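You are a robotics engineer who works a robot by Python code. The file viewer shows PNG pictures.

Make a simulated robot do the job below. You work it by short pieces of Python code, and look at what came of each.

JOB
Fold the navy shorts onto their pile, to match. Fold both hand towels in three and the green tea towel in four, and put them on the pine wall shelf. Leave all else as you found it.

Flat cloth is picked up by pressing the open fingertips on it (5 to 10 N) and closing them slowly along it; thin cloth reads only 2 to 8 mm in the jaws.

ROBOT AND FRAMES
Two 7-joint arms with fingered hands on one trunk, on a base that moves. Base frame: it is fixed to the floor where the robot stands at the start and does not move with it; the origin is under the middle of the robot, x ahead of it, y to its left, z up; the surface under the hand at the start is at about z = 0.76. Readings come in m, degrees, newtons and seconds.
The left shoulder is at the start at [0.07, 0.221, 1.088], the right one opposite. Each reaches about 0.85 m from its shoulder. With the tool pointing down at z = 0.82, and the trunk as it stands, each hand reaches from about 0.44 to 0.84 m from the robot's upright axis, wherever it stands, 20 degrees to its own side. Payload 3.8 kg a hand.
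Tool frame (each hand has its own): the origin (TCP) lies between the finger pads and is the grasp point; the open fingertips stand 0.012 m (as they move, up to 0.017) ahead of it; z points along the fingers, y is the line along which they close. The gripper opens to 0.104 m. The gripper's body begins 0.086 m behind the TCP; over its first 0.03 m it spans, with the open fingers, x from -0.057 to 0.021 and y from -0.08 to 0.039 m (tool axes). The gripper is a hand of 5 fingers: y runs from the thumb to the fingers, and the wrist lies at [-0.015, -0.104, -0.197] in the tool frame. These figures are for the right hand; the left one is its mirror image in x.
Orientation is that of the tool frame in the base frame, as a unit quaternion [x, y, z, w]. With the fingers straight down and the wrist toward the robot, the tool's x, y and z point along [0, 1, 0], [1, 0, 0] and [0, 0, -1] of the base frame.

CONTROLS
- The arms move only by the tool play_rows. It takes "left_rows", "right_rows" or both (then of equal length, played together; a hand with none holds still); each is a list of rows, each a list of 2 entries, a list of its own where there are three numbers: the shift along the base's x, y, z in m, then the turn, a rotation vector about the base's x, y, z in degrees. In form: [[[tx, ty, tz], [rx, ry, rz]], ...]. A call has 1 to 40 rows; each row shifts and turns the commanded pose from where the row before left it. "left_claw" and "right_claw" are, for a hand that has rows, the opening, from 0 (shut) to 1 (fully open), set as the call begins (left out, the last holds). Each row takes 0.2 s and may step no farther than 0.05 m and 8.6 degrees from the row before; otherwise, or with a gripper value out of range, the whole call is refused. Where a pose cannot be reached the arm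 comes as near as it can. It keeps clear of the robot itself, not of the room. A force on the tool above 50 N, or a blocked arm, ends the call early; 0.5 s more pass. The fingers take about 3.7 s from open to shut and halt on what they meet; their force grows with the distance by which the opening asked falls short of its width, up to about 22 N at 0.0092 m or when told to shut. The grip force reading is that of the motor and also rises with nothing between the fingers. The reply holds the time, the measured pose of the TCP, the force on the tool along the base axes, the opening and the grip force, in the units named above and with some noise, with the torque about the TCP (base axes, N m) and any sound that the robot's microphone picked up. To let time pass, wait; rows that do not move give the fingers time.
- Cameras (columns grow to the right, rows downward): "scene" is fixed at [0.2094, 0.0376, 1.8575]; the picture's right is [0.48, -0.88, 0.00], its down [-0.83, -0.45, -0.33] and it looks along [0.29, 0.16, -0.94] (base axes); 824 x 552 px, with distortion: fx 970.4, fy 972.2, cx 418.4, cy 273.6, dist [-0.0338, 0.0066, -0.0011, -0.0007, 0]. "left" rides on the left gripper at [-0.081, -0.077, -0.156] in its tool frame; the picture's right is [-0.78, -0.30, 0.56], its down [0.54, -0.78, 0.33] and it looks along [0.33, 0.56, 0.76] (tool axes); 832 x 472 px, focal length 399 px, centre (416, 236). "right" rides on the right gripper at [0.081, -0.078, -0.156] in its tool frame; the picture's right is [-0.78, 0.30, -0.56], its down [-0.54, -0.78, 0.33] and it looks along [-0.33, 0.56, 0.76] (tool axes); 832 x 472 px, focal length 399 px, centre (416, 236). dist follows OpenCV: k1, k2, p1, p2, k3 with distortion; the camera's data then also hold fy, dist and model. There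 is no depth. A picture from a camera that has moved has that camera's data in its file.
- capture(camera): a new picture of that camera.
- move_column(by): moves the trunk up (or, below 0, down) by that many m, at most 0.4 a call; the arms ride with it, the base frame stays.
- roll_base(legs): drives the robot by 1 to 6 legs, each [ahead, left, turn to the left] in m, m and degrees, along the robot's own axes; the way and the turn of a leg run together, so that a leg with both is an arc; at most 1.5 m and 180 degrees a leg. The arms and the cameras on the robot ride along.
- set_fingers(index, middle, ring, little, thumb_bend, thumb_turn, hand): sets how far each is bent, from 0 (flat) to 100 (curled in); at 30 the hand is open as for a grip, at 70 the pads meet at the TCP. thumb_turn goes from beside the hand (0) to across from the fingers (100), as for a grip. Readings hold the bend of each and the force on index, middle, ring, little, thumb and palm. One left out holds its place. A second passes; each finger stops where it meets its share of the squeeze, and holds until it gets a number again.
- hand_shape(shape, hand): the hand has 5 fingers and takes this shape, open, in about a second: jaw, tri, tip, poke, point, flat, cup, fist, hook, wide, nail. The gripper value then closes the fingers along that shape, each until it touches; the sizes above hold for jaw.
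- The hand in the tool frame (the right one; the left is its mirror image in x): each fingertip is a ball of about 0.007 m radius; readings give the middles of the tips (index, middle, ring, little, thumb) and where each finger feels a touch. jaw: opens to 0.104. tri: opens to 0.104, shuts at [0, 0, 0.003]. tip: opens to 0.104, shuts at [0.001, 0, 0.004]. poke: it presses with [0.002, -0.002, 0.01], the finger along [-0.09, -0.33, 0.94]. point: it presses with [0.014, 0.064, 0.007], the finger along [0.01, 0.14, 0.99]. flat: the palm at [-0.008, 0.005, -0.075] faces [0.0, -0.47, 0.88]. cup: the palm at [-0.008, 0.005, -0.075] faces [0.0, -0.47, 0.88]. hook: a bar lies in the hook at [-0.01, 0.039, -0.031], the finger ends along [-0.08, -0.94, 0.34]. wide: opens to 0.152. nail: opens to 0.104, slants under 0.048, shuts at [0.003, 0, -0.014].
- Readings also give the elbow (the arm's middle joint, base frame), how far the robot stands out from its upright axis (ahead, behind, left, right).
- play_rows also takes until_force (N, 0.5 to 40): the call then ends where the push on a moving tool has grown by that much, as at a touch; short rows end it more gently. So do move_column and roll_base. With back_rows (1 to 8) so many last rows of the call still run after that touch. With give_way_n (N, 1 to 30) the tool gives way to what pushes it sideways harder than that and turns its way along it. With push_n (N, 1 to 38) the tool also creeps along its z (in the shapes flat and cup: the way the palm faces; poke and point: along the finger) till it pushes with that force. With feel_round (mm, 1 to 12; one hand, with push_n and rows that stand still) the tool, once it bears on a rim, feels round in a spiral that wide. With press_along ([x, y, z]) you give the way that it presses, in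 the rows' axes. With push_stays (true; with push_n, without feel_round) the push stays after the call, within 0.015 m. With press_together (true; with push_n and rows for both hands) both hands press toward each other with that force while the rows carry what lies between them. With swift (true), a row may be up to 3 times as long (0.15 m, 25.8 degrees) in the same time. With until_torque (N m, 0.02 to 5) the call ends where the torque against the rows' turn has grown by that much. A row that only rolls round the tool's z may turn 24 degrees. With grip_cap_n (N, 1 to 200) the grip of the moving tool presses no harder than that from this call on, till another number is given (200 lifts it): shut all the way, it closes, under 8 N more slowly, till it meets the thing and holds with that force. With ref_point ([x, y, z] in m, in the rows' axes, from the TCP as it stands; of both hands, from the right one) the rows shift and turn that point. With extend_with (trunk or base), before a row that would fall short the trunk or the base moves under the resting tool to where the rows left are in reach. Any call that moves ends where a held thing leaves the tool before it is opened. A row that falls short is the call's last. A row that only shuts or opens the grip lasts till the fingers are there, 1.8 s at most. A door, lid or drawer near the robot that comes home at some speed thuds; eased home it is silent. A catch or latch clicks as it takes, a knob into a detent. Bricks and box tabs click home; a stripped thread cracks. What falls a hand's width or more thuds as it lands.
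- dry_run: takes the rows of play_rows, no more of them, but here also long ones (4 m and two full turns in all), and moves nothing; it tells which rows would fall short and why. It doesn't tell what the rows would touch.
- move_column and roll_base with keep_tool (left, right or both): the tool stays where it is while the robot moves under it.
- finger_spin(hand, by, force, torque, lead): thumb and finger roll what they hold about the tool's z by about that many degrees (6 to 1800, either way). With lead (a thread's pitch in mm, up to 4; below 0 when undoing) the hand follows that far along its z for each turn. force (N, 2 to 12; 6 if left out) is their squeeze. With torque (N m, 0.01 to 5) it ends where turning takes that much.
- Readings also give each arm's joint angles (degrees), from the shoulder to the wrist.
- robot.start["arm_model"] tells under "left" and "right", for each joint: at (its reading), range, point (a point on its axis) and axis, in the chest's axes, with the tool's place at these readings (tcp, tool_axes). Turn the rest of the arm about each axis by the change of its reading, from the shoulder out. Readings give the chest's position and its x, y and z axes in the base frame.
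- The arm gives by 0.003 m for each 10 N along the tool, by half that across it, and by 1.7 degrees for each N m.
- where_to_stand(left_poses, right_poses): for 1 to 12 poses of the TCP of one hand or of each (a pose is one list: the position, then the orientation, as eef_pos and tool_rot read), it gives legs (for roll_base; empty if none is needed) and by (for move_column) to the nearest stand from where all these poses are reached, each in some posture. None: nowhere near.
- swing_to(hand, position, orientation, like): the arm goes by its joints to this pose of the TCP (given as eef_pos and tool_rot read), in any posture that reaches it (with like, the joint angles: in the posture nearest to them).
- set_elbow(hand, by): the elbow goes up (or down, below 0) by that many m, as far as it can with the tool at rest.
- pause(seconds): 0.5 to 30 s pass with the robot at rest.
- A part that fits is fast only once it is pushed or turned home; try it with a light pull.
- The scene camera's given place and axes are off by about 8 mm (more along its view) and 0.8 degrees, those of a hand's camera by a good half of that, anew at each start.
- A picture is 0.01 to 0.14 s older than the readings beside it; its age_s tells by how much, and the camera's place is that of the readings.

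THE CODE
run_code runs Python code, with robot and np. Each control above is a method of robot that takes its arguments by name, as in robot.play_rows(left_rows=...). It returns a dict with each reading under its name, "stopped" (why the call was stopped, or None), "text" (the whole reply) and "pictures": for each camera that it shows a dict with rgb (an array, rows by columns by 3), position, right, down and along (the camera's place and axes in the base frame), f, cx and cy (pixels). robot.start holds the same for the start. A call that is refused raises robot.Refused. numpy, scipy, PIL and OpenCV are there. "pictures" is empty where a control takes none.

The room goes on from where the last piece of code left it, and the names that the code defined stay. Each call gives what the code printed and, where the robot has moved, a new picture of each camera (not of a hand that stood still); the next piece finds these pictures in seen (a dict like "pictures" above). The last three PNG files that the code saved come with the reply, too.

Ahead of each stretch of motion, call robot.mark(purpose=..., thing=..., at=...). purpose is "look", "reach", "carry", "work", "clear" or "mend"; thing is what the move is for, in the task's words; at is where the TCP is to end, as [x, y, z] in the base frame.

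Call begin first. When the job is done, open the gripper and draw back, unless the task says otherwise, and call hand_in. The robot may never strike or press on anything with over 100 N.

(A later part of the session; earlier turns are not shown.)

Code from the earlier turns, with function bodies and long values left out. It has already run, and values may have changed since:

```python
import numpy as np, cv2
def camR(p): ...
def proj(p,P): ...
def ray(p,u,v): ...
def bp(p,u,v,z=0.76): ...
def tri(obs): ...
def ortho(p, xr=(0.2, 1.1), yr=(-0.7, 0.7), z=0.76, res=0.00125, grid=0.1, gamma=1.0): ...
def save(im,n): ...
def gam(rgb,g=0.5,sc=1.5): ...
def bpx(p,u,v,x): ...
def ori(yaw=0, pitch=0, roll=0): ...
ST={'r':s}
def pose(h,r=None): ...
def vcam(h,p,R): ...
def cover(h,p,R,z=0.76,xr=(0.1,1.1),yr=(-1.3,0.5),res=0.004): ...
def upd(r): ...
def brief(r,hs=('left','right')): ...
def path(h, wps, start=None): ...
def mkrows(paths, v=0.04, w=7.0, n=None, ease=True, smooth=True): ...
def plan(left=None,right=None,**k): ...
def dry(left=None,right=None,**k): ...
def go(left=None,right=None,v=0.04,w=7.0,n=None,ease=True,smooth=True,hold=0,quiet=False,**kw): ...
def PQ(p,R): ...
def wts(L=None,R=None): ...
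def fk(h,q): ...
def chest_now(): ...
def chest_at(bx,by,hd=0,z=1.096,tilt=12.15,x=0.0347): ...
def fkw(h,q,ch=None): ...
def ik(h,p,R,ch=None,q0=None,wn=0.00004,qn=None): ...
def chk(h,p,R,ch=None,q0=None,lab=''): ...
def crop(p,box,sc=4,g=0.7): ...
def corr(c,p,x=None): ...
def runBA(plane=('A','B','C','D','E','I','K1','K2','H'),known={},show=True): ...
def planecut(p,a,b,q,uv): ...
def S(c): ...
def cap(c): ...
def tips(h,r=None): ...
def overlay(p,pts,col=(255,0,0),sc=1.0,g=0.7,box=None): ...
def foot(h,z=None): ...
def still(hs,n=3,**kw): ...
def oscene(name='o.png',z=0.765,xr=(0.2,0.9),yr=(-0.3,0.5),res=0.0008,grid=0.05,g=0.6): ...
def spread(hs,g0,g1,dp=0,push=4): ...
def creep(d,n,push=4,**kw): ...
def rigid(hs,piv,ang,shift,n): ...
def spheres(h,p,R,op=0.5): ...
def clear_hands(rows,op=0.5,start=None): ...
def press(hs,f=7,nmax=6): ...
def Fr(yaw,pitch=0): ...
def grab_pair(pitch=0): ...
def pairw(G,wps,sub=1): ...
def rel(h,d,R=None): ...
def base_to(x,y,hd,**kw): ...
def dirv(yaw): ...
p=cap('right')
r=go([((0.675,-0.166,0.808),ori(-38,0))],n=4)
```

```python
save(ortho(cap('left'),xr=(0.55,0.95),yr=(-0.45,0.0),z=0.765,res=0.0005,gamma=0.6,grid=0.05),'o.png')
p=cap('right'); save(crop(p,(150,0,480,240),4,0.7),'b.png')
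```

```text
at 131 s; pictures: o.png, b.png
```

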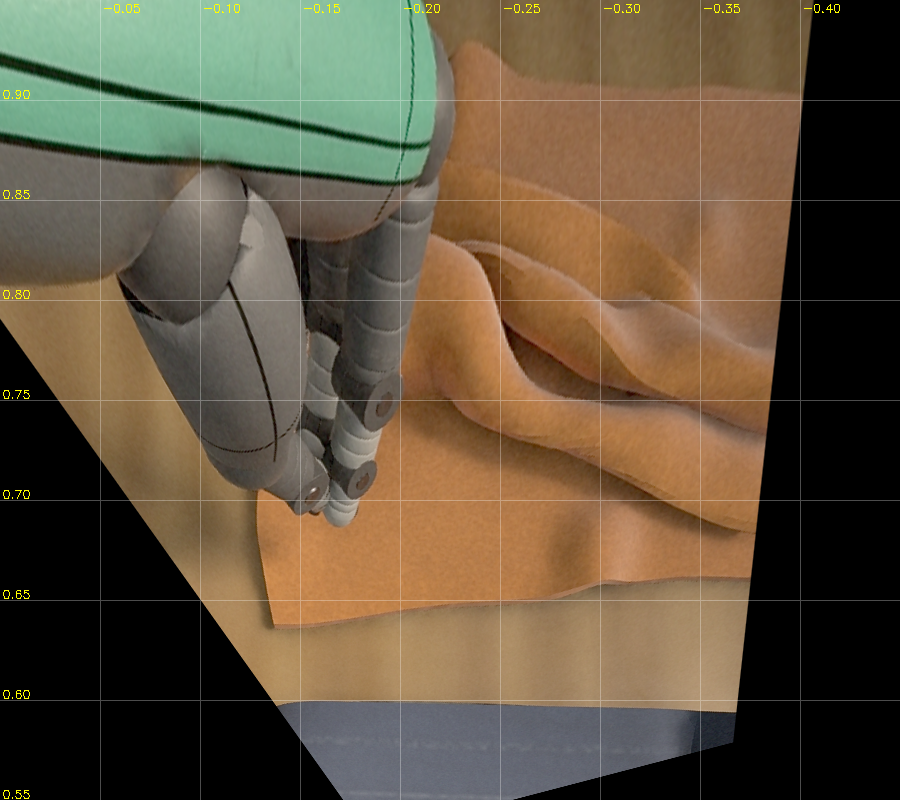

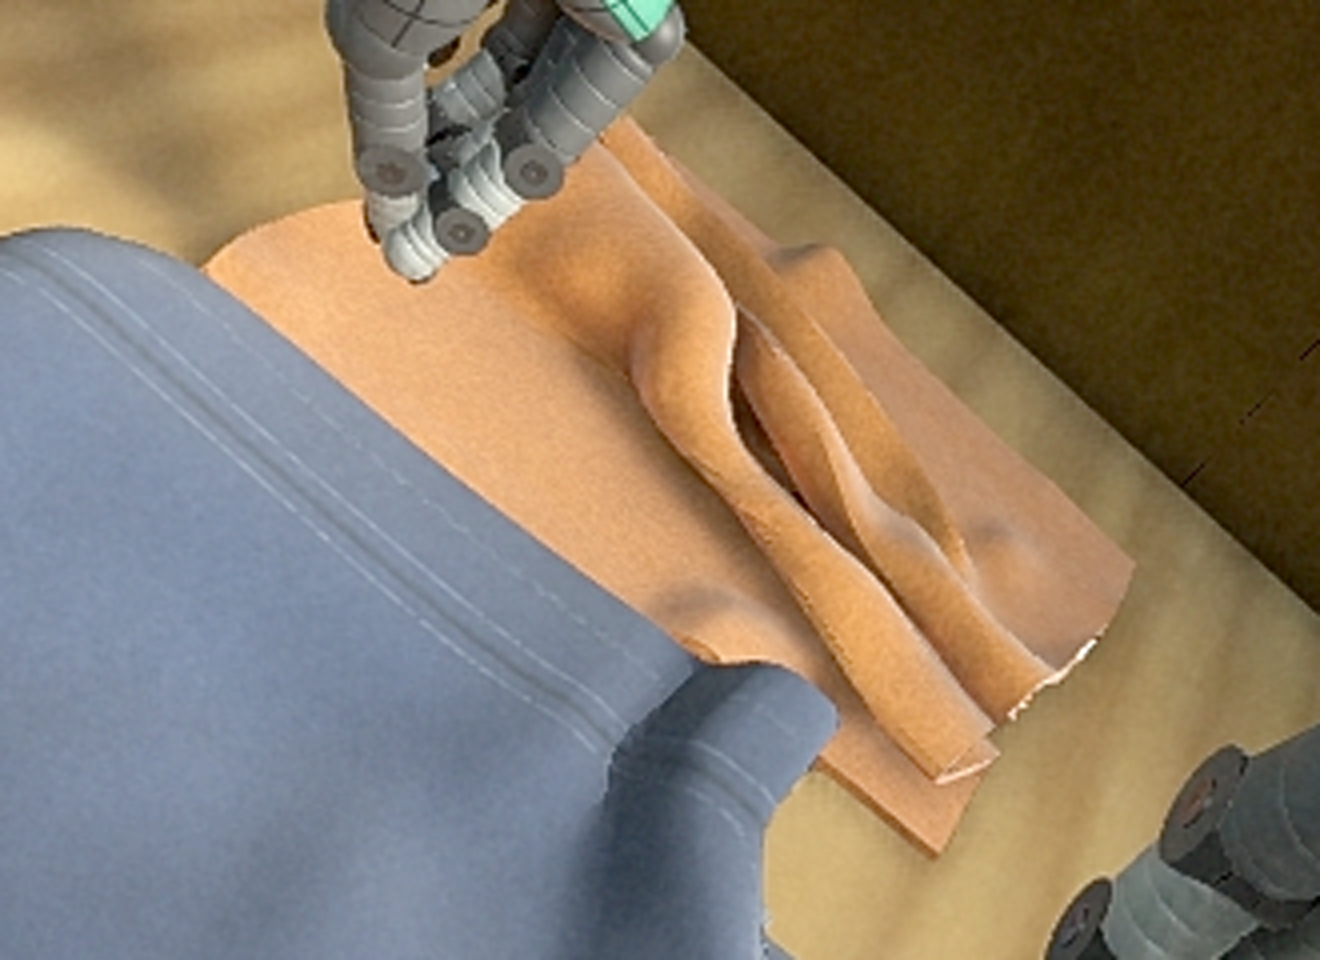

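```python
robot.mark(purpose='mend',thing='orange hand towel, near left corner',at=[0.684,-0.166,0.772])
Lw=[((0.683,-0.166,0.798),ori(-20,0)),((0.683,-0.166,0.777),ori(-20,0))]
d=dry(Lw)
if 'every row' in d['text']:
    r=go(Lw,n=11,left_claw=0.635)
    r=press(['left'],6)
    save(gam(cap('left')['rgb'],0.7,1),'a.png')
    r=still(['left'],6,push_n=6,left_claw=0); print(r['left_fingertips'])
```

```text
5 rows: every row is in reach
left fingertips at the last pose, as now bent (base frame): [[0.681, -0.173, 0.773], [0.689, -0.156, 0.773], [0.696, -0.142, 0.777], [0.702, -0.127, 0.789], [0.683, -0.164, 0.776]]
t=134.0 stopped=None
 l: p=[0.6824, -0.1663, 0.7776] ypr=(-20,-0,-0) F=[-0.3, 0.0, 0.1] gap=0.0645 g=0.0 ff=[0.0, 0.0, 0.0, 0.0, 0.1, 0.0] el=[0.3941, 0.1449, 1.0291]
t=135.5 stopped=None
 l: p=[0.682, -0.1663, 0.7714] ypr=(-20,0,-0) F=[-0.6, 1.4, 6.3] gap=0.0694 g=2.7 ff=[0.0, 0.1, 0.1, 0.1, 0.1, 0.0] el=[0.3921, 0.1429, 1.0259]
t=137.4 stopped=None
 l: p=[0.6827, -0.1669, 0.7705] ypr=(-21,0,-0) F=[0.6, -1.0, 7.5] gap=0.0138 g=22.0 ff=[0.0, 0.1, 0.0, 0.0, 0.0, 0.1] el=[0.3919, 0.143, 1.0249]
[[-0.0061, 0.014, 0.0043], [0.0112, 0.0137, 0.0042], [0.0268, 0.0101, 0.0003], [0.0434, 0.0119, -0.0121], [-0.0033, -0.0034, -0.0022]]
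at 137 s; pictures: scene, left, a.png
```

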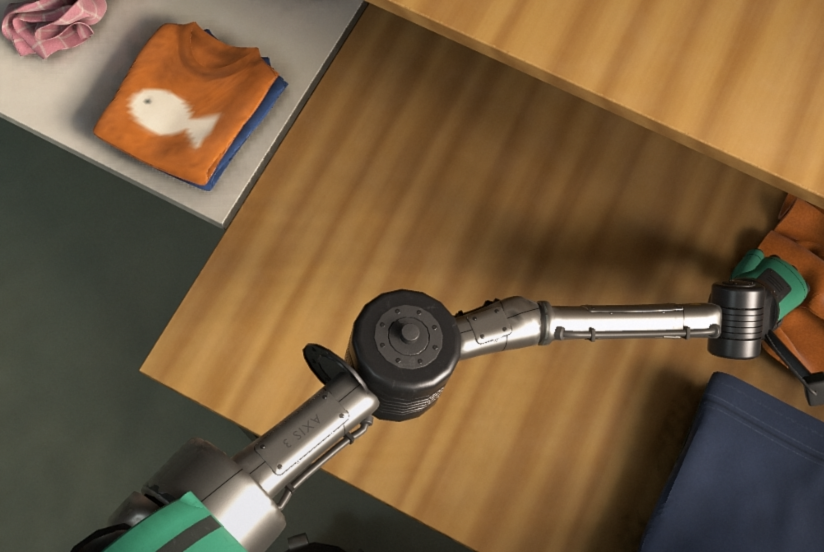

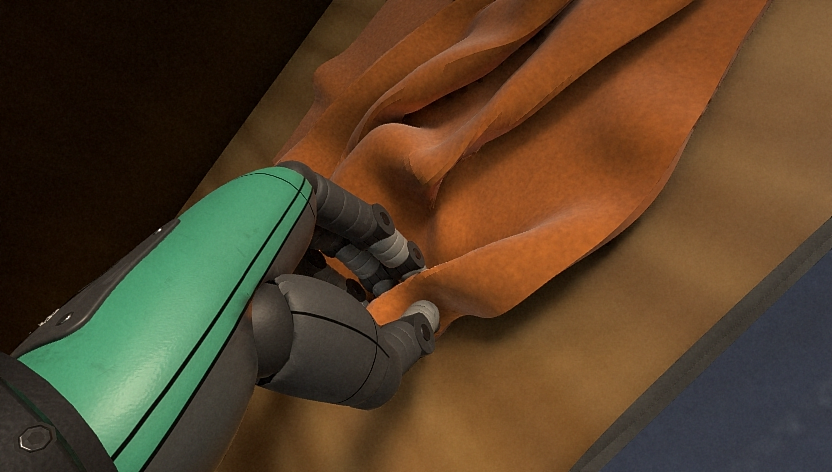

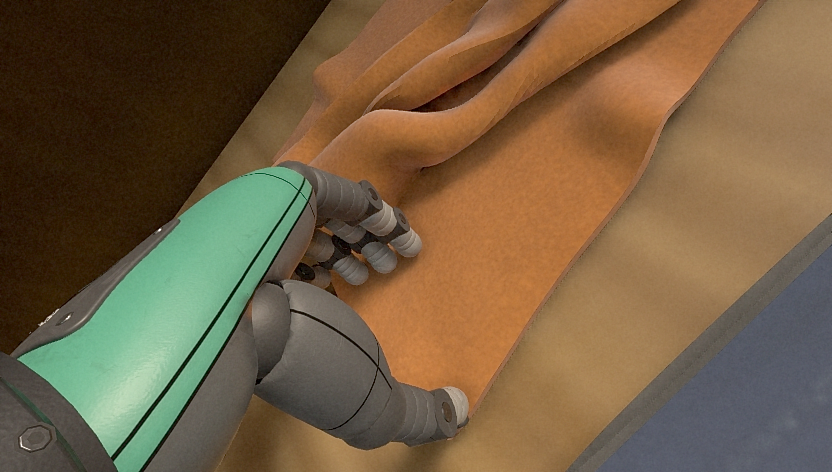

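```python
r=still(['left'],2,left_claw=0)
robot.mark(purpose='carry',thing='orange hand towel',at=[0.60,0.25,0.93])
Lw=[((0.678,-0.14,0.81),ori(-20,0)),((0.675,0.05,0.86),ori(-15,5)),((0.61,0.24,0.92),ori(-5,12))]
clear_hands(plan(Lw),0); d=dry(Lw)
r=go(Lw,v=0.035)
```

```text
t=138.3 stopped=None
 l: p=[0.6825, -0.1671, 0.7712] ypr=(-21,1,-0) F=[0.7, -0.3, 8.5] gap=0.0086 g=22.1 ff=[0.1, 0.1, 0.0, 0.0, 0.0, 0.1] el=[0.3919, 0.143, 1.0249]
hand-hand min 0.178 (row 0), shelf min 0.058 (row 6)
13 rows: every row is in reach
left fingertips at the last pose, as now bent (base frame): [[0.623, 0.234, 0.913], [0.622, 0.252, 0.913], [0.618, 0.269, 0.916], [0.619, 0.284, 0.928], [0.607, 0.239, 0.915]]
t=141.8 stopped=None
 l: p=[0.6094, 0.2414, 0.915] ypr=(-5,11,-0) F=[-0.4, 0.3, 0.0] gap=0.0039 g=22.3 ff=[0.0, 0.0, 0.0, 0.1, 0.0, 0.0] el=[0.23, 0.4951, 1.0879]
at 142 s; pictures: scene, left
```

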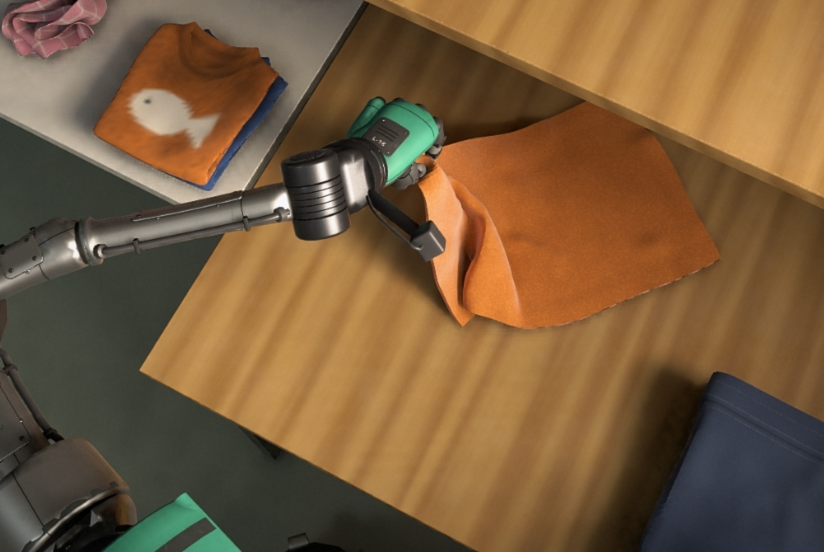

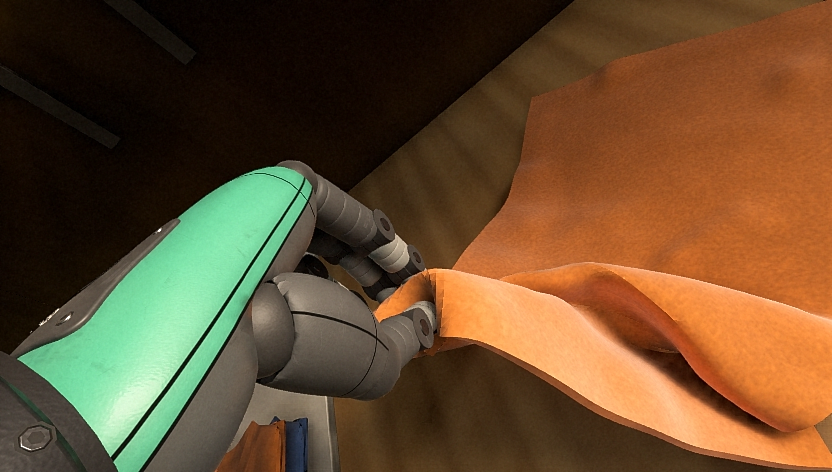

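```python
p=oscene(z=0.765,xr=(0.35,0.95),yr=(-0.2,0.45),res=0.0006,g=0.7)
l=cap('left')
print('FR',bp(p,718,259,0.765),'FL',bp(l,532,97,0.765),'K2',bp(p,463,326,0.768))
save(crop(p,(380,90,740,350),3.5,0.7),'a.png')
```

```text
FR [ 0.74098157 -0.09319658  0.765     ] FL [0.89496574 0.10092348 0.765     ] K2 [0.51668138 0.13574574 0.768     ]
at 142 s; pictures: o.png, a.png
```

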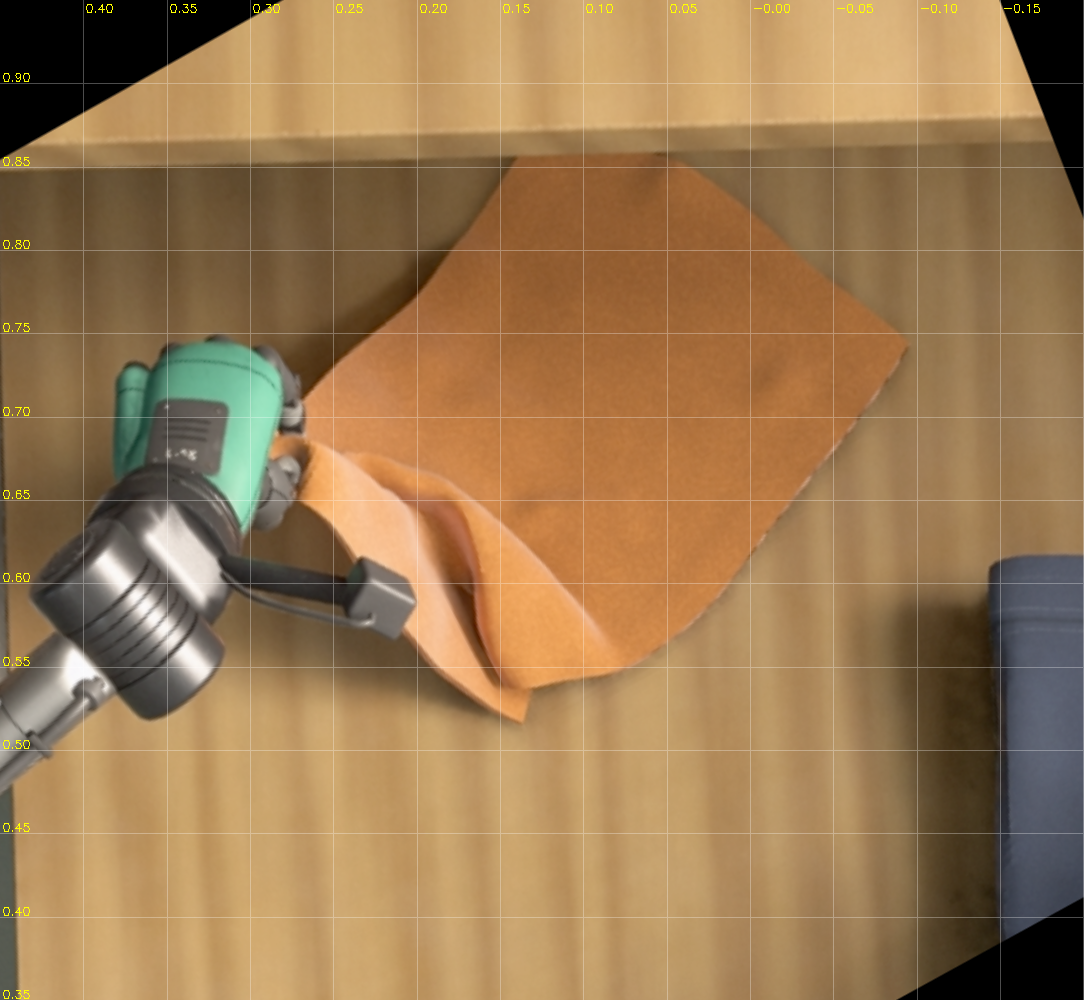

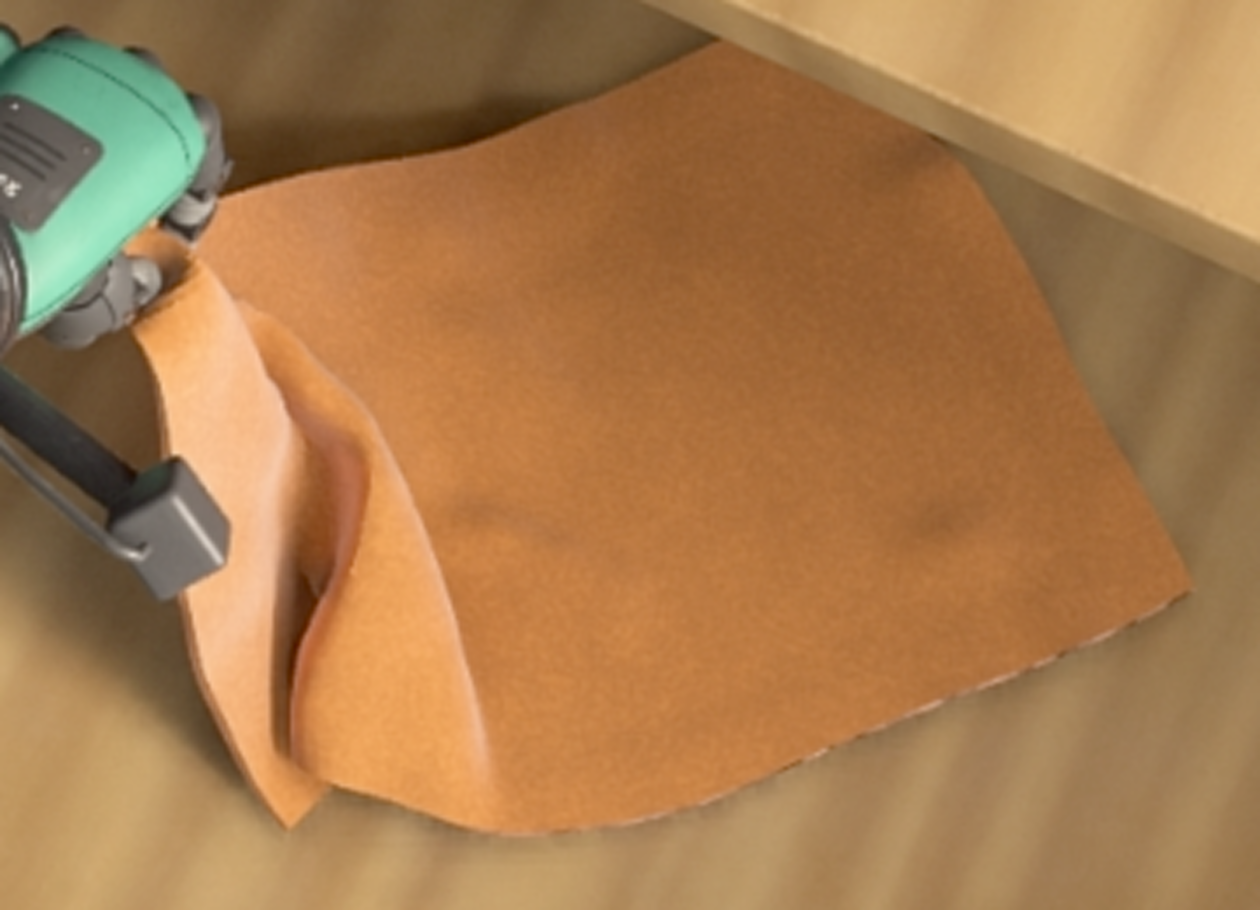

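```python
robot.mark(purpose='work',thing='orange hand towel: open it out',at=[0.535,0.25,1.02])
Lw=[((0.535,0.25,1.02),ori(-5,15))]
Rw=[((0.42,-0.13,0.94),ori(35,10))]
clear_hands(plan(Lw,Rw),0.6); d=dry(Lw,Rw)
r=go(Lw,Rw,v=0.035,right_claw=0.7)
```

```text
hand-hand min 0.275 (row 7), shelf min 0.060 (row 7)
8 rows: every row is in reach
left fingertips at the last pose, as now bent (base frame): [[0.55, 0.244, 1.019], [0.548, 0.26, 1.018], [0.542, 0.277, 1.02], [0.541, 0.291, 1.033], [0.534, 0.248, 1.019]]
right fingertips at the last pose, as now bent (base frame): [[0.437, -0.11, 0.94], [0.448, -0.124, 0.94], [0.457, -0.137, 0.944], [0.465, -0.15, 0.956], [0.399, -0.145, 0.932]]
t=144.5 stopped=None
 l: p=[0.5354, 0.2502, 1.0196] ypr=(-5,15,0) F=[-0.4, 0.6, -0.3] gap=0.0039 g=22.2 ff=[0.0, 0.0, 0.0, 0.0, 0.0, 0.0] el=[0.1721, 0.5121, 1.0949]
 r: p=[0.4205, -0.1301, 0.9403] ypr=(35,10,-0) F=[0.0, -0.4, -0.5] gap=0.0731 g=0.1 ff=[0.0, 0.0, 0.0, 0.0, 0.1, 0.1] el=[0.1051, -0.4662, 1.174]
at 145 s; pictures: scene, right, left
```

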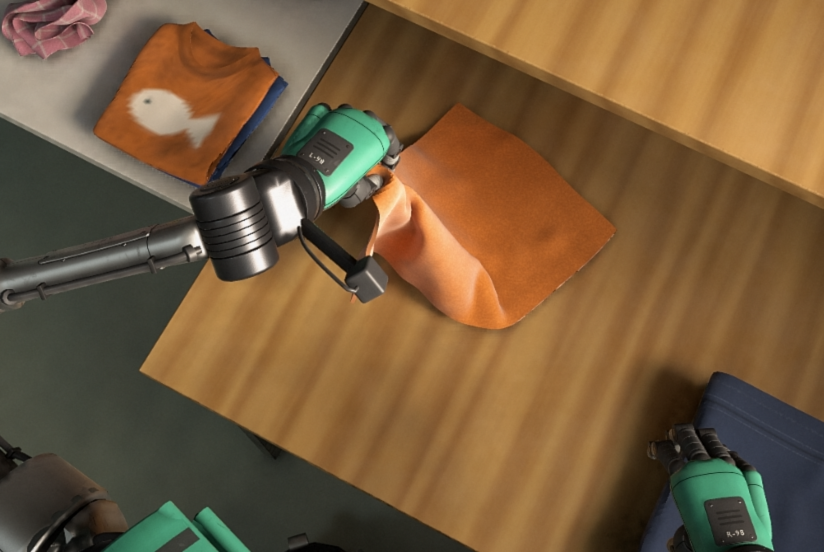

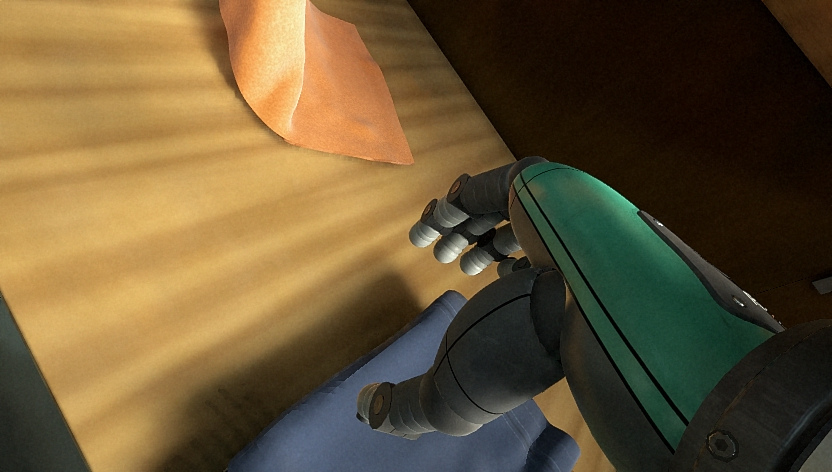

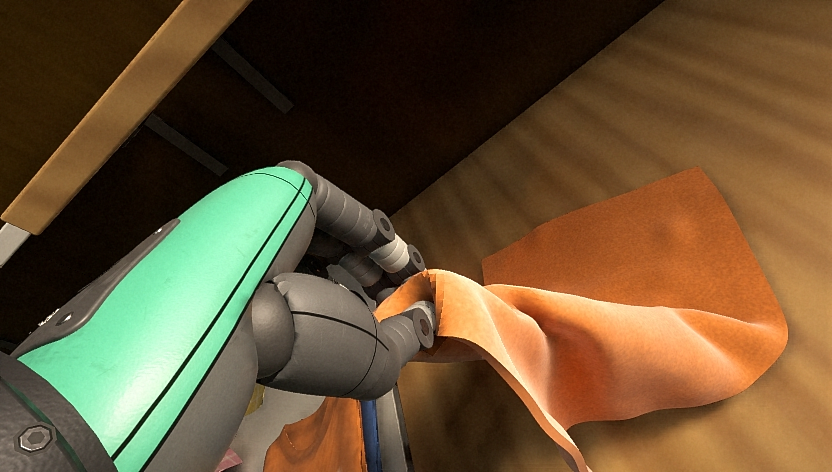

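```python
robot.mark(purpose='work',thing='orange hand towel: lay it flat',at=[0.45,0.14,0.97])
Lw=[((0.49,0.15,1.015),ori(5,15)),((0.45,0.125,0.975),ori(8,12))]
Rw=[((0.41,-0.16,0.94),ori(40,14)),((0.40,-0.17,0.94),ori(42,16))]
clear_hands(plan(Lw,Rw),0.6); d=dry(Lw,Rw)
r=go(Lw,Rw,v=0.03)
```

```text
hand-hand min 0.169 (row 5), shelf min 0.065 (row 0)
6 rows: left hand would fall short: row 4, 5, 6 (row 4: joint 4 at its end (1 is at the shoulder); short by 0.01 m and 1.0 degrees; the last pose is in reach with the trunk moved by 0.1 m; with extend_with the robot looks for a place from which the rows are in reach)
left fingertips at the last pose, as now bent (base frame): [[0.466, 0.122, 0.973], [0.459, 0.137, 0.972], [0.45, 0.153, 0.976], [0.447, 0.167, 0.988], [0.449, 0.123, 0.975]]
right fingertips at the last pose, as now bent (base frame): [[0.427, -0.137, 0.948], [0.439, -0.15, 0.948], [0.449, -0.162, 0.951], [0.457, -0.176, 0.964], [0.369, -0.198, 0.924]]
t=146.7 stopped=None
 l: p=[0.4941, 0.1537, 1.0159] ypr=(4,15,0) F=[-0.2, 0.0, -0.1] gap=0.0039 g=21.8 ff=[0.1, 0.0, 0.1, 0.0, 0.0, 0.1] el=[0.2768, 0.4701, 1.102]
 r: p=[0.4065, -0.1635, 0.9401] ypr=(41,15,0) F=[0.2, -0.3, -0.6] gap=0.0731 g=0.0 ff=[0.0, 0.0, 0.1, 0.0, 0.0, 0.1] el=[0.0539, -0.487, 1.1438]
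at 147 s; pictures: scene, right, left
```

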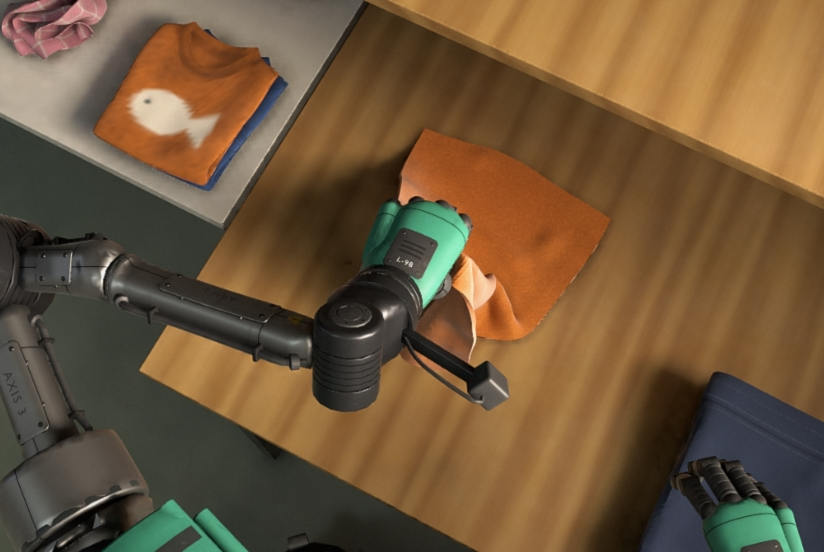

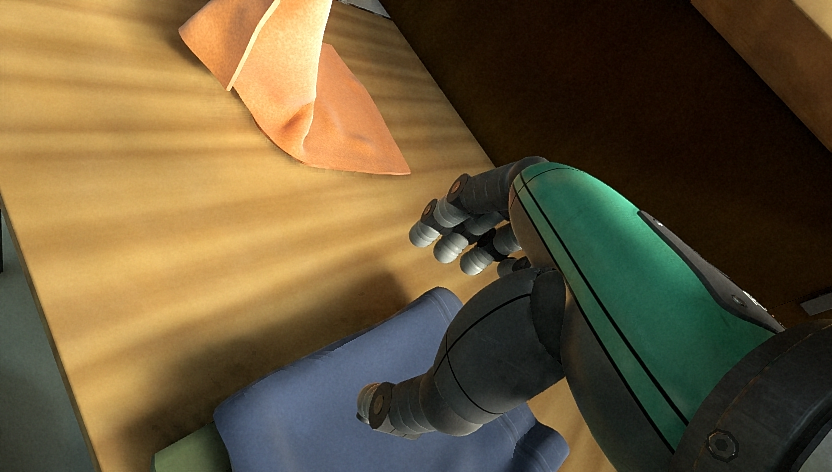

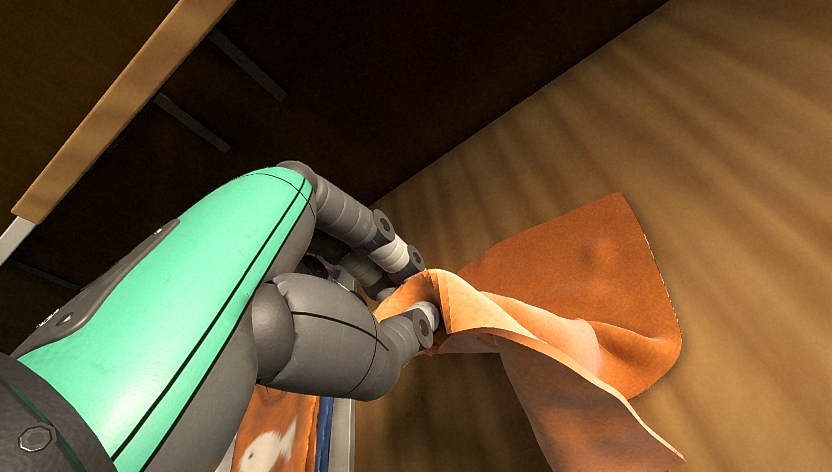

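```python
sc=cap('scene'); rc=cap('right'); lc=cap('left')
save(np.hstack([crop(sc,(380,230,560,410),4,0.7),crop(rc,(160,0,340,180),4,0.8)]),'a.png')
print('K2',tri([(rc,229,91),(lc,686,462),(sc,468,365)]))
print('K2',tri([(rc,229,91),(lc,686,462)]))
print('lobe',tri([(rc,179,33),(sc,403,357)]))
print('FR',tri([(rc,411,173),(lc,619,191),(sc,611,220)]),'FL',bp(sc,425,128,0.765))
```

```text
K2 (array([0.4619874 , 0.09993937, 0.81243305]), [array([-4.1, -1.6]), array([-13.8, -12.5]), array([2.3, 6.8])])
K2 (array([0.4559072 , 0.09289608, 0.81925098]), [array([-5.2, -2. ]), array([ 0.2, -7.5])])
lobe (array([0.44503708, 0.17234972, 0.80738404]), [array([-4.5, -1.3]), array([ 2.5, -2.1])])
FR (array([0.73018348, 0.0350404 , 0.75841557]), [array([-2.3, -2. ]), array([-1.5,  2.3]), array([6.1, 0. ])]) FL [0.72175308 0.2994576  0.765     ]
at 151 s; pictures: a.png
```

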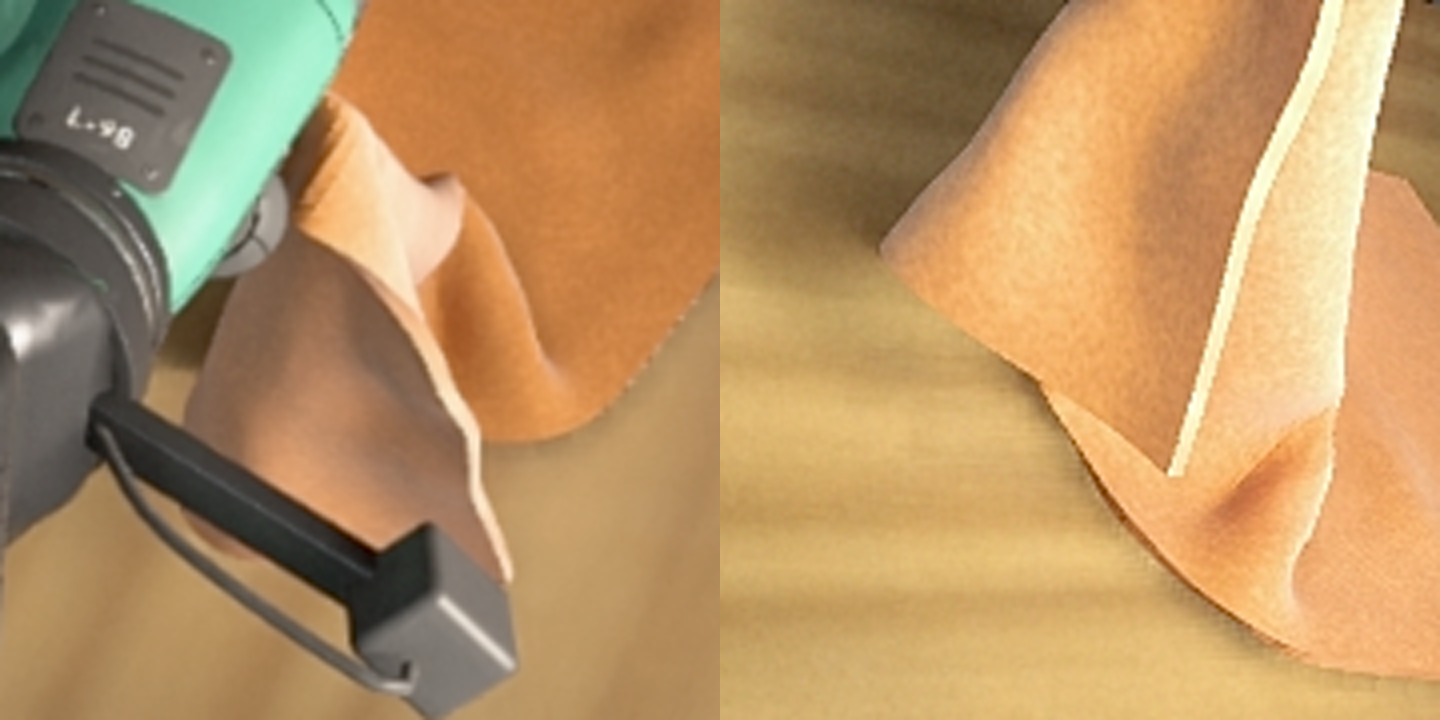

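```python
def safe_go(left=None,right=None,op=0.5,**k):
    pk={a:k[a] for a in('v','w','n','ease','smooth') if a in k}
    rows=plan(left,right,**pk); clear_hands(rows,op)
    d=robot.dry_run(**{a:b[:40] for a,b in rows.items()})
    if 'every row' not in d['text']: print('NOT MOVED:',d['text'].split('\n')[0]); return None
    return go(left,right,**k)
Rg=ori(0,0,55); zt=Rg.apply([0,0,1]); TG=np.array([0.456,0.112,0.84]); print(zt)
robot.mark(purpose='reach',thing='orange hand towel, second corner',at=TG.tolist())
r=safe_go(right=[(TG-0.075*zt,Rg)],right_claw=0.42)
if r:
    rc=cap('right'); save(overlay(rc,np.vstack([tips('right')+0.075*zt,[TG]]),sc=1.5,g=0.9),'a.png')
```

```text
[ 0.          0.81915204 -0.57357644]
hand-hand min 0.084 (row 10), shelf min 0.102 (row 0)
NOT MOVED: right hand would fall short: row 10, 11 (row 10: joint 1, 2 at its end (1 is at the shoulder); short by 0.006 m and 2.0 degrees; another posture of the arm reaches the last pose; with extend_with the robot looks for a place from which the rows are in reach)
at 152 s; pictures: scene
```

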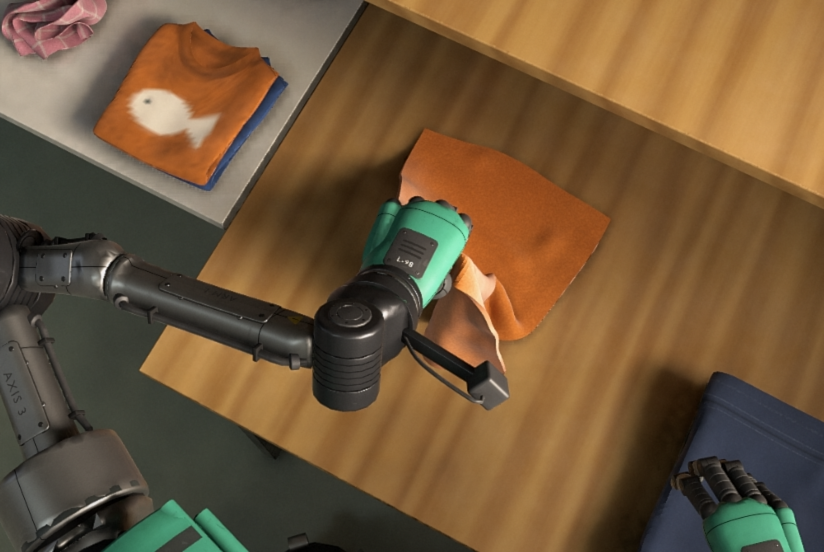

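```python
robot.mark(purpose='reach',thing='orange hand towel, second corner',at=[0.455,0.09,0.84])
r=base_to(-0.14,0.13,-2,keep_tool='left')
print(r['left_joint angles'],r['right_joint angles'])
```

```text
t=155.8 stopped=None
 l: p=[0.5009, 0.1464, 1.0149] ypr=(4,15,-0) F=[-0.1, 0.0, -0.3] gap=0.0039 g=22.6 ff=[0.0, 0.1, 0.1, 0.0, 0.0, 0.1] el=[0.2209, 0.4498, 1.1171]
 r: p=[0.3149, 0.0303, 0.9396] ypr=(53,15,0) F=[0.1, -0.3, -0.3] gap=0.0731 g=0.2 ff=[0.1, 0.1, 0.1, 0.0, 0.1, 0.0] el=[0.04, -0.362, 1.1431]
base [-0.1309, 0.1301, -2.4] [0.67, 0.35, 0.41, 0.55]
[107.6, 28.8, -81.5, 97.7, 46.2, -85.5, 73.4] [-46.8, 111.8, 60.5, 132.4, 90.0, -30.8, 10.3]
at 156 s; pictures: scene, right, left
```

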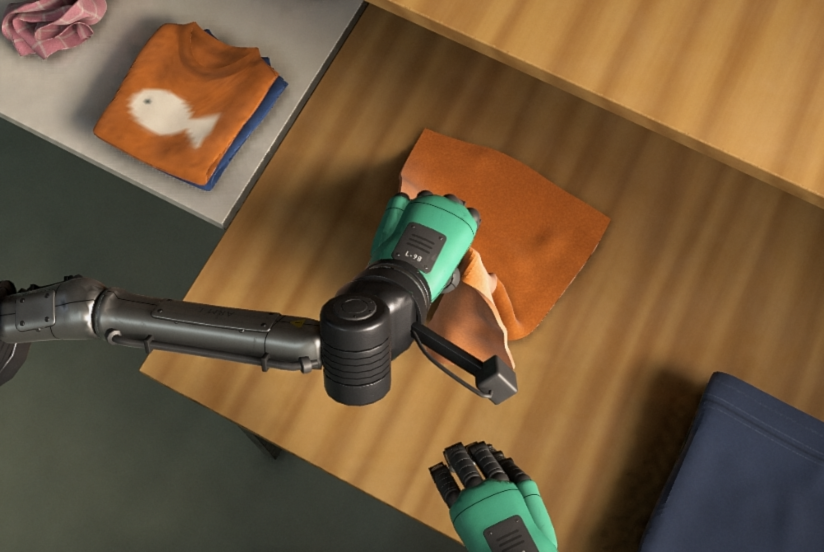

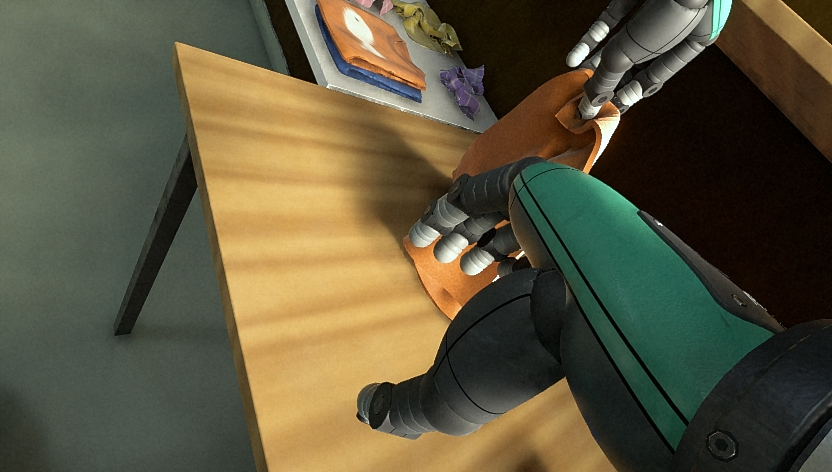

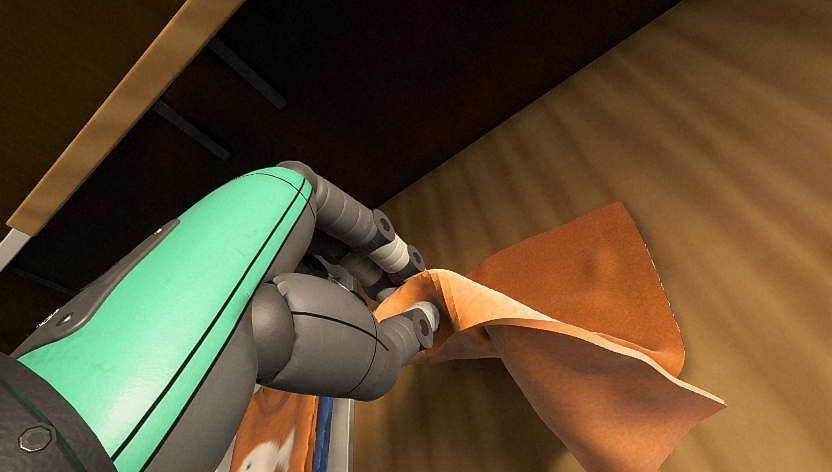

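```python
sc=cap('scene'); rc=cap('right'); lc=cap('left')
save(crop(sc,(400,230,580,410),5,0.7),'a.png')
pl=pose('left')[0]
for z in (0.80,0.82,0.84,0.86):
    P=bp(lc,726,404,z); print(P.round(3),np.linalg.norm(P-pl).round(3),proj(sc,P).round(0),proj(rc,P).round(0))
Rg=ori(10,0,55)
q=chk('right',(0.47,0.02,0.885),Rg); q=chk('right',(0.47,0.085,0.84),Rg)
```

```text
[0.489 0.049 0.8  ] 0.236 [521. 376.] [446. 326.]
[0.483 0.049 0.82 ] 0.218 [521. 376.] [456. 319.]
[0.478 0.05  0.84 ] 0.201 [520. 376.] [467. 311.]
[0.472 0.05  0.86 ] 0.185 [519. 376.] [478. 302.]
 r [0.47  0.02  0.885] err 0.000 0.0 q [ 42  18  -9  90  69 -73  21] el [ 0.09 -0.19  0.86] wr [ 0.4  -0.17  0.99]
 r [0.47  0.085 0.84 ] err 0.000 0.0 q [ 40  14 -16  88  64 -64  21] el [ 0.09 -0.16  0.85] wr [ 0.4  -0.1   0.94]
at 157 s; pictures: a.png
```

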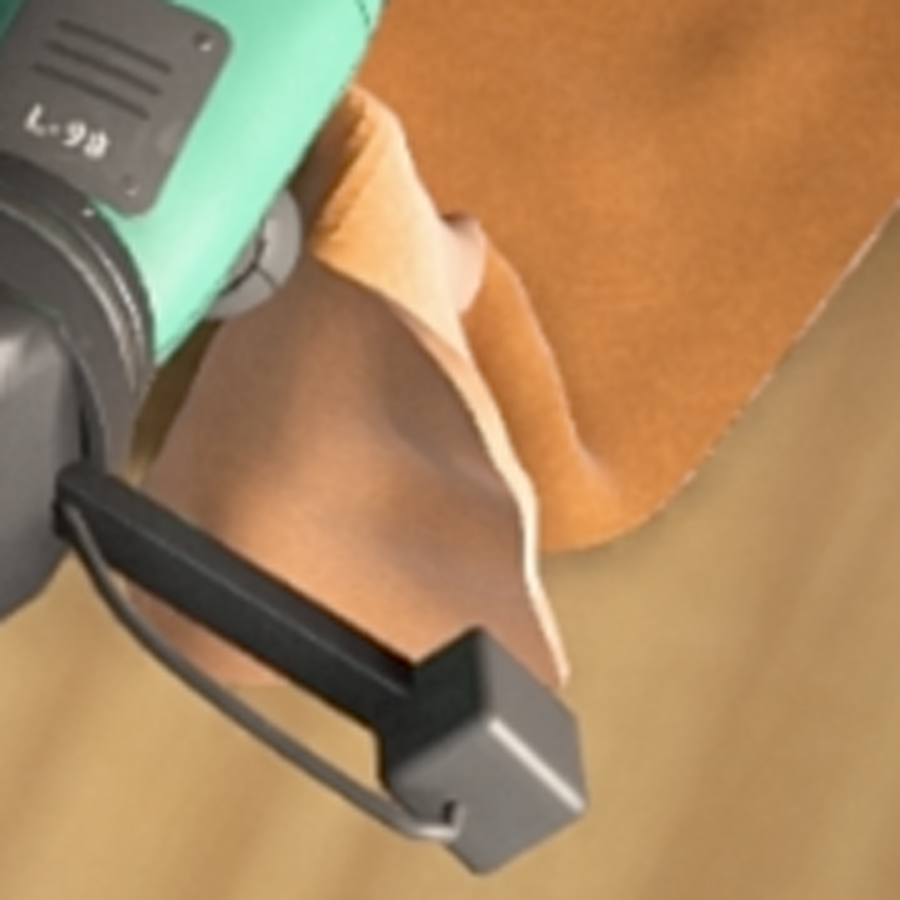

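```python
Rg=ori(25,-10,55); zt=Rg.apply([0,0,1]); print(zt)
PG=np.array([0.475,0.075,0.84])-0.10*zt; print(PG)
q1=chk('right',PG,Rg); q0=np.array(ST['r']['right_joint angles'])
for t in np.linspace(0,1,7):
    p,R,J=fkw('right',q0+(q1-q0)*t); print(p.round(3),R[:,2].round(2),J[3].round(2))
d=dry(right=[(PG,Rg)])
```

```text
[-0.49830793  0.6577382  -0.56486252]
[0.52483079 0.00922618 0.89648625]
 r [0.525 0.009 0.896] err 0.000 0.0 q [ 84   7  -5  20  66 -91 -16] el [ 0.21 -0.14  1.03] wr [ 0.54 -0.19  1.01]
[0.315 0.03  0.94 ] [ 0.15  0.21 -0.97] [ 0.04 -0.36  1.14]
[ 0.428 -0.221  1.03 ] [ 0.4   0.03 -0.92] [-0.04 -0.39  1.11]
[ 0.407 -0.436  1.029] [ 0.44  0.03 -0.9 ] [-0.07 -0.38  1.03]
[ 0.393 -0.503  0.917] [ 0.39  0.29 -0.87] [-0.04 -0.36  0.95]
[ 0.455 -0.4    0.815] [ 0.24  0.64 -0.73] [ 0.05 -0.3   0.91]
[ 0.527 -0.194  0.816] [-0.1   0.81 -0.57] [ 0.15 -0.23  0.94]
[0.525 0.009 0.896] [-0.5   0.66 -0.57] [ 0.21 -0.14  1.03]
10 rows: right hand would fall short: row 8, 9, 10 (row 8: joint 1, 5 at its end (1 is at the shoulder); short by 0.018 m and 5.0 degrees; another posture of the arm reaches the last pose; with extend_with the robot looks for a place from which the rows are in reach)
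right fingertips at the last pose, as now bent (base frame): [[0.557, 0.039, 0.895], [0.561, 0.03, 0.881], [0.567, 0.02, 0.87], [0.578, 0.003, 0.865], [0.486, -0.012, 0.899]]
at 157 s; pictures: scene
```

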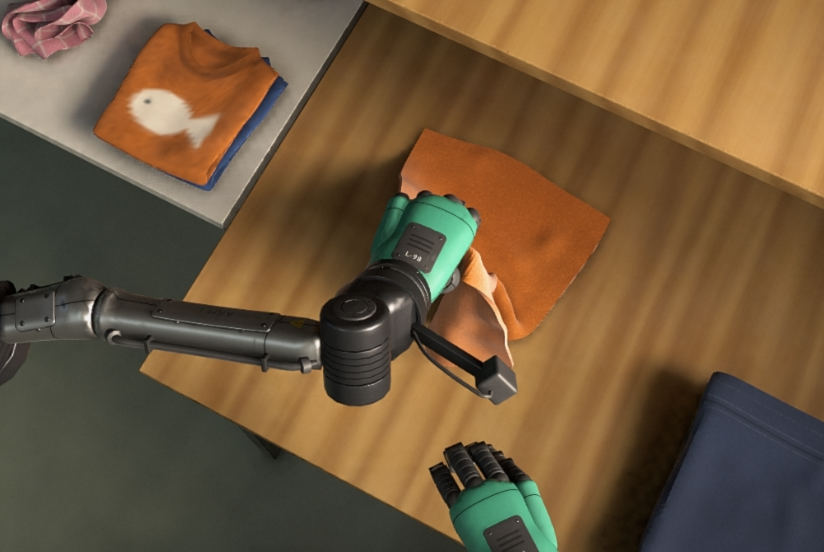

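```python
r=upd(robot.set_elbow(hand='right',by=-0.22)); brief(r,['right']); print(r['right_joint angles'])
Rg=ori(18,-3,55); zt=Rg.apply([0,0,1]); PG=np.array([0.475,0.075,0.84])-0.09*zt; print(PG)
r=safe_go(right=[((0.42,-0.01,0.92),ori(35,5,28)),(PG,Rg)],right_claw=0.45)
if r:
    rc=cap('right'); save(overlay(rc,np.vstack([tips('right')+0.09*zt]),sc=1.5,g=0.9),'a.png'); print(r['right_joint angles'])
```

```text
t=157.8 stopped=None
 r: p=[0.3141, 0.0309, 0.94] ypr=(53,15,0) F=[0.0, -0.4, -0.3] gap=0.0731 g=0.0 ff=[0.1, 0.0, 0.1, 0.1, 0.0, 0.0] el=[0.0419, -0.3662, 1.1101]
[-65.1, 109.6, 80.0, 132.5, 86.4, -37.3, 10.4]
[0.50223035 0.00643624 0.89155113]
hand-hand min 0.081 (row 5), shelf min 0.096 (row 0)
NOT MOVED: right hand would fall short: row 10, 11 (row 10: joint 1, 5 at its end (1 is at the shoulder); short by 0.019 m and 6.0 degrees; another posture of the arm reaches the last pose; with extend_with the robot looks for a place from which the rows are in reach)
at 158 s; pictures: scene
```

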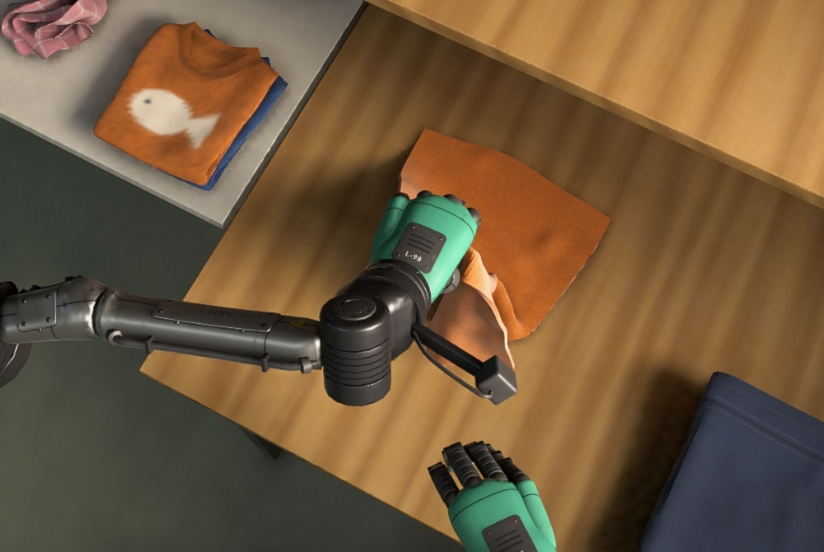

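```python
q0=np.array(ST['r']['right_joint angles'])
for P,Rr in [((0.42,-0.06,0.96),ori(25,10,40)),((0.40,-0.08,0.99),ori(25,10,45)),((0.36,-0.1,1.0),ori(30,15,40))]:
  for qn in ([0,60,20,120,80,-70,10],[20,45,10,110,70,-80,20]):
    q1,e,a,J=ik('right',np.array(P),Rr,qn=qn,wn=0.0002)
    T=np.array([fkw('right',q0+(q1-q0)*t)[0] for t in np.linspace(0,1,9)])
    print(P,q1.round(),round(e,3),'min y %.2f min z %.2f max x %.2f'%(T[:,1].min(),T[:,2].min(),T[:,0].max()),J[3].round(2))
```

```text
(0.42, -0.06, 0.96) [ 45.  37.  -7. 101.  81. -79.  15.] 0.0 min y -0.26 min z 0.93 max x 0.42 [ 0.08 -0.27  0.91]
(0.42, -0.06, 0.96) [ 45.  32.  -3. 101.  77. -83.  15.] 0.0 min y -0.28 min z 0.92 max x 0.42 [ 0.08 -0.26  0.89]
(0.4, -0.08, 0.99) [ 44.  41.  -3. 102.  89. -80.  18.] 0.0 min y -0.25 min z 0.94 max x 0.40 [ 0.06 -0.29  0.91]
(0.4, -0.08, 0.99) [ 44.  35.   1. 102.  84. -86.  18.] 0.0 min y -0.26 min z 0.94 max x 0.40 [ 0.07 -0.27  0.9 ]
(0.36, -0.1, 1.0) [ 35.  49.   3. 111.  96. -77.  14.] 0.0 min y -0.21 min z 0.94 max x 0.36 [ 0.02 -0.32  0.93]
(0.36, -0.1, 1.0) [ 37.  40.   8. 111.  89. -86.  15.] 0.0 min y -0.24 min z 0.94 max x 0.36 [ 0.04 -0.29  0.9 ]
at 158 s; pictures: none, as the robot has not moved
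```

```python
robot.mark(purpose='reach',thing='orange hand towel, second corner',at=[0.475,0.075,0.84])
r=upd(robot.swing_to(hand='right',position=[0.42,-0.06,0.96],orientation=ori(25,10,40).as_quat().tolist(),like=[45,37,-7,101,81,-79,15])); brief(r); print(r['right_joint angles'])
r=safe_go(right=[(PG,Rg)],right_claw=0.45,hold=1)
if r:
    rc=cap('right'); save(overlay(rc,np.vstack([tips('right')+0.09*zt]),sc=1.5,g=0.9),'a.png'); print(r['right_joint angles'])
```

```text
t=162.6 stopped=None
 l: p=[0.5006, 0.1464, 1.0156] ypr=(4,15,-0) F=[-0.5, -0.1, 0.0] gap=0.0039 g=21.9 ff=[0.1, 0.0, 0.1, 0.0, 0.1, 0.0] el=[0.222, 0.45, 1.1139]
 r: p=[0.4202, -0.0603, 0.96] ypr=(25,10,40) F=[0.1, -0.4, -0.3] gap=0.0731 g=0.1 ff=[0.1, 0.1, 0.1, 0.0, 0.0, 0.0] el=[0.058, -0.332, 0.9681]
[53.0, 54.5, -26.2, 101.3, 96.6, -62.8, 15.8]
hand-hand min 0.122 (row 2), shelf min 0.096 (row 0)
t=164.1 stopped=None
 r: p=[0.5017, 0.0065, 0.8918] ypr=(18,-3,55) F=[0.0, -0.2, -0.1] gap=0.0463 g=0.0 ff=[0.1, 0.0, 0.1, 0.0, 0.0, 0.0] el=[0.1439, -0.2369, 0.945]
[63.9, 30.2, -34.6, 66.5, 98.1, -67.9, 7.7]
at 165 s; pictures: scene, right, a.png
```

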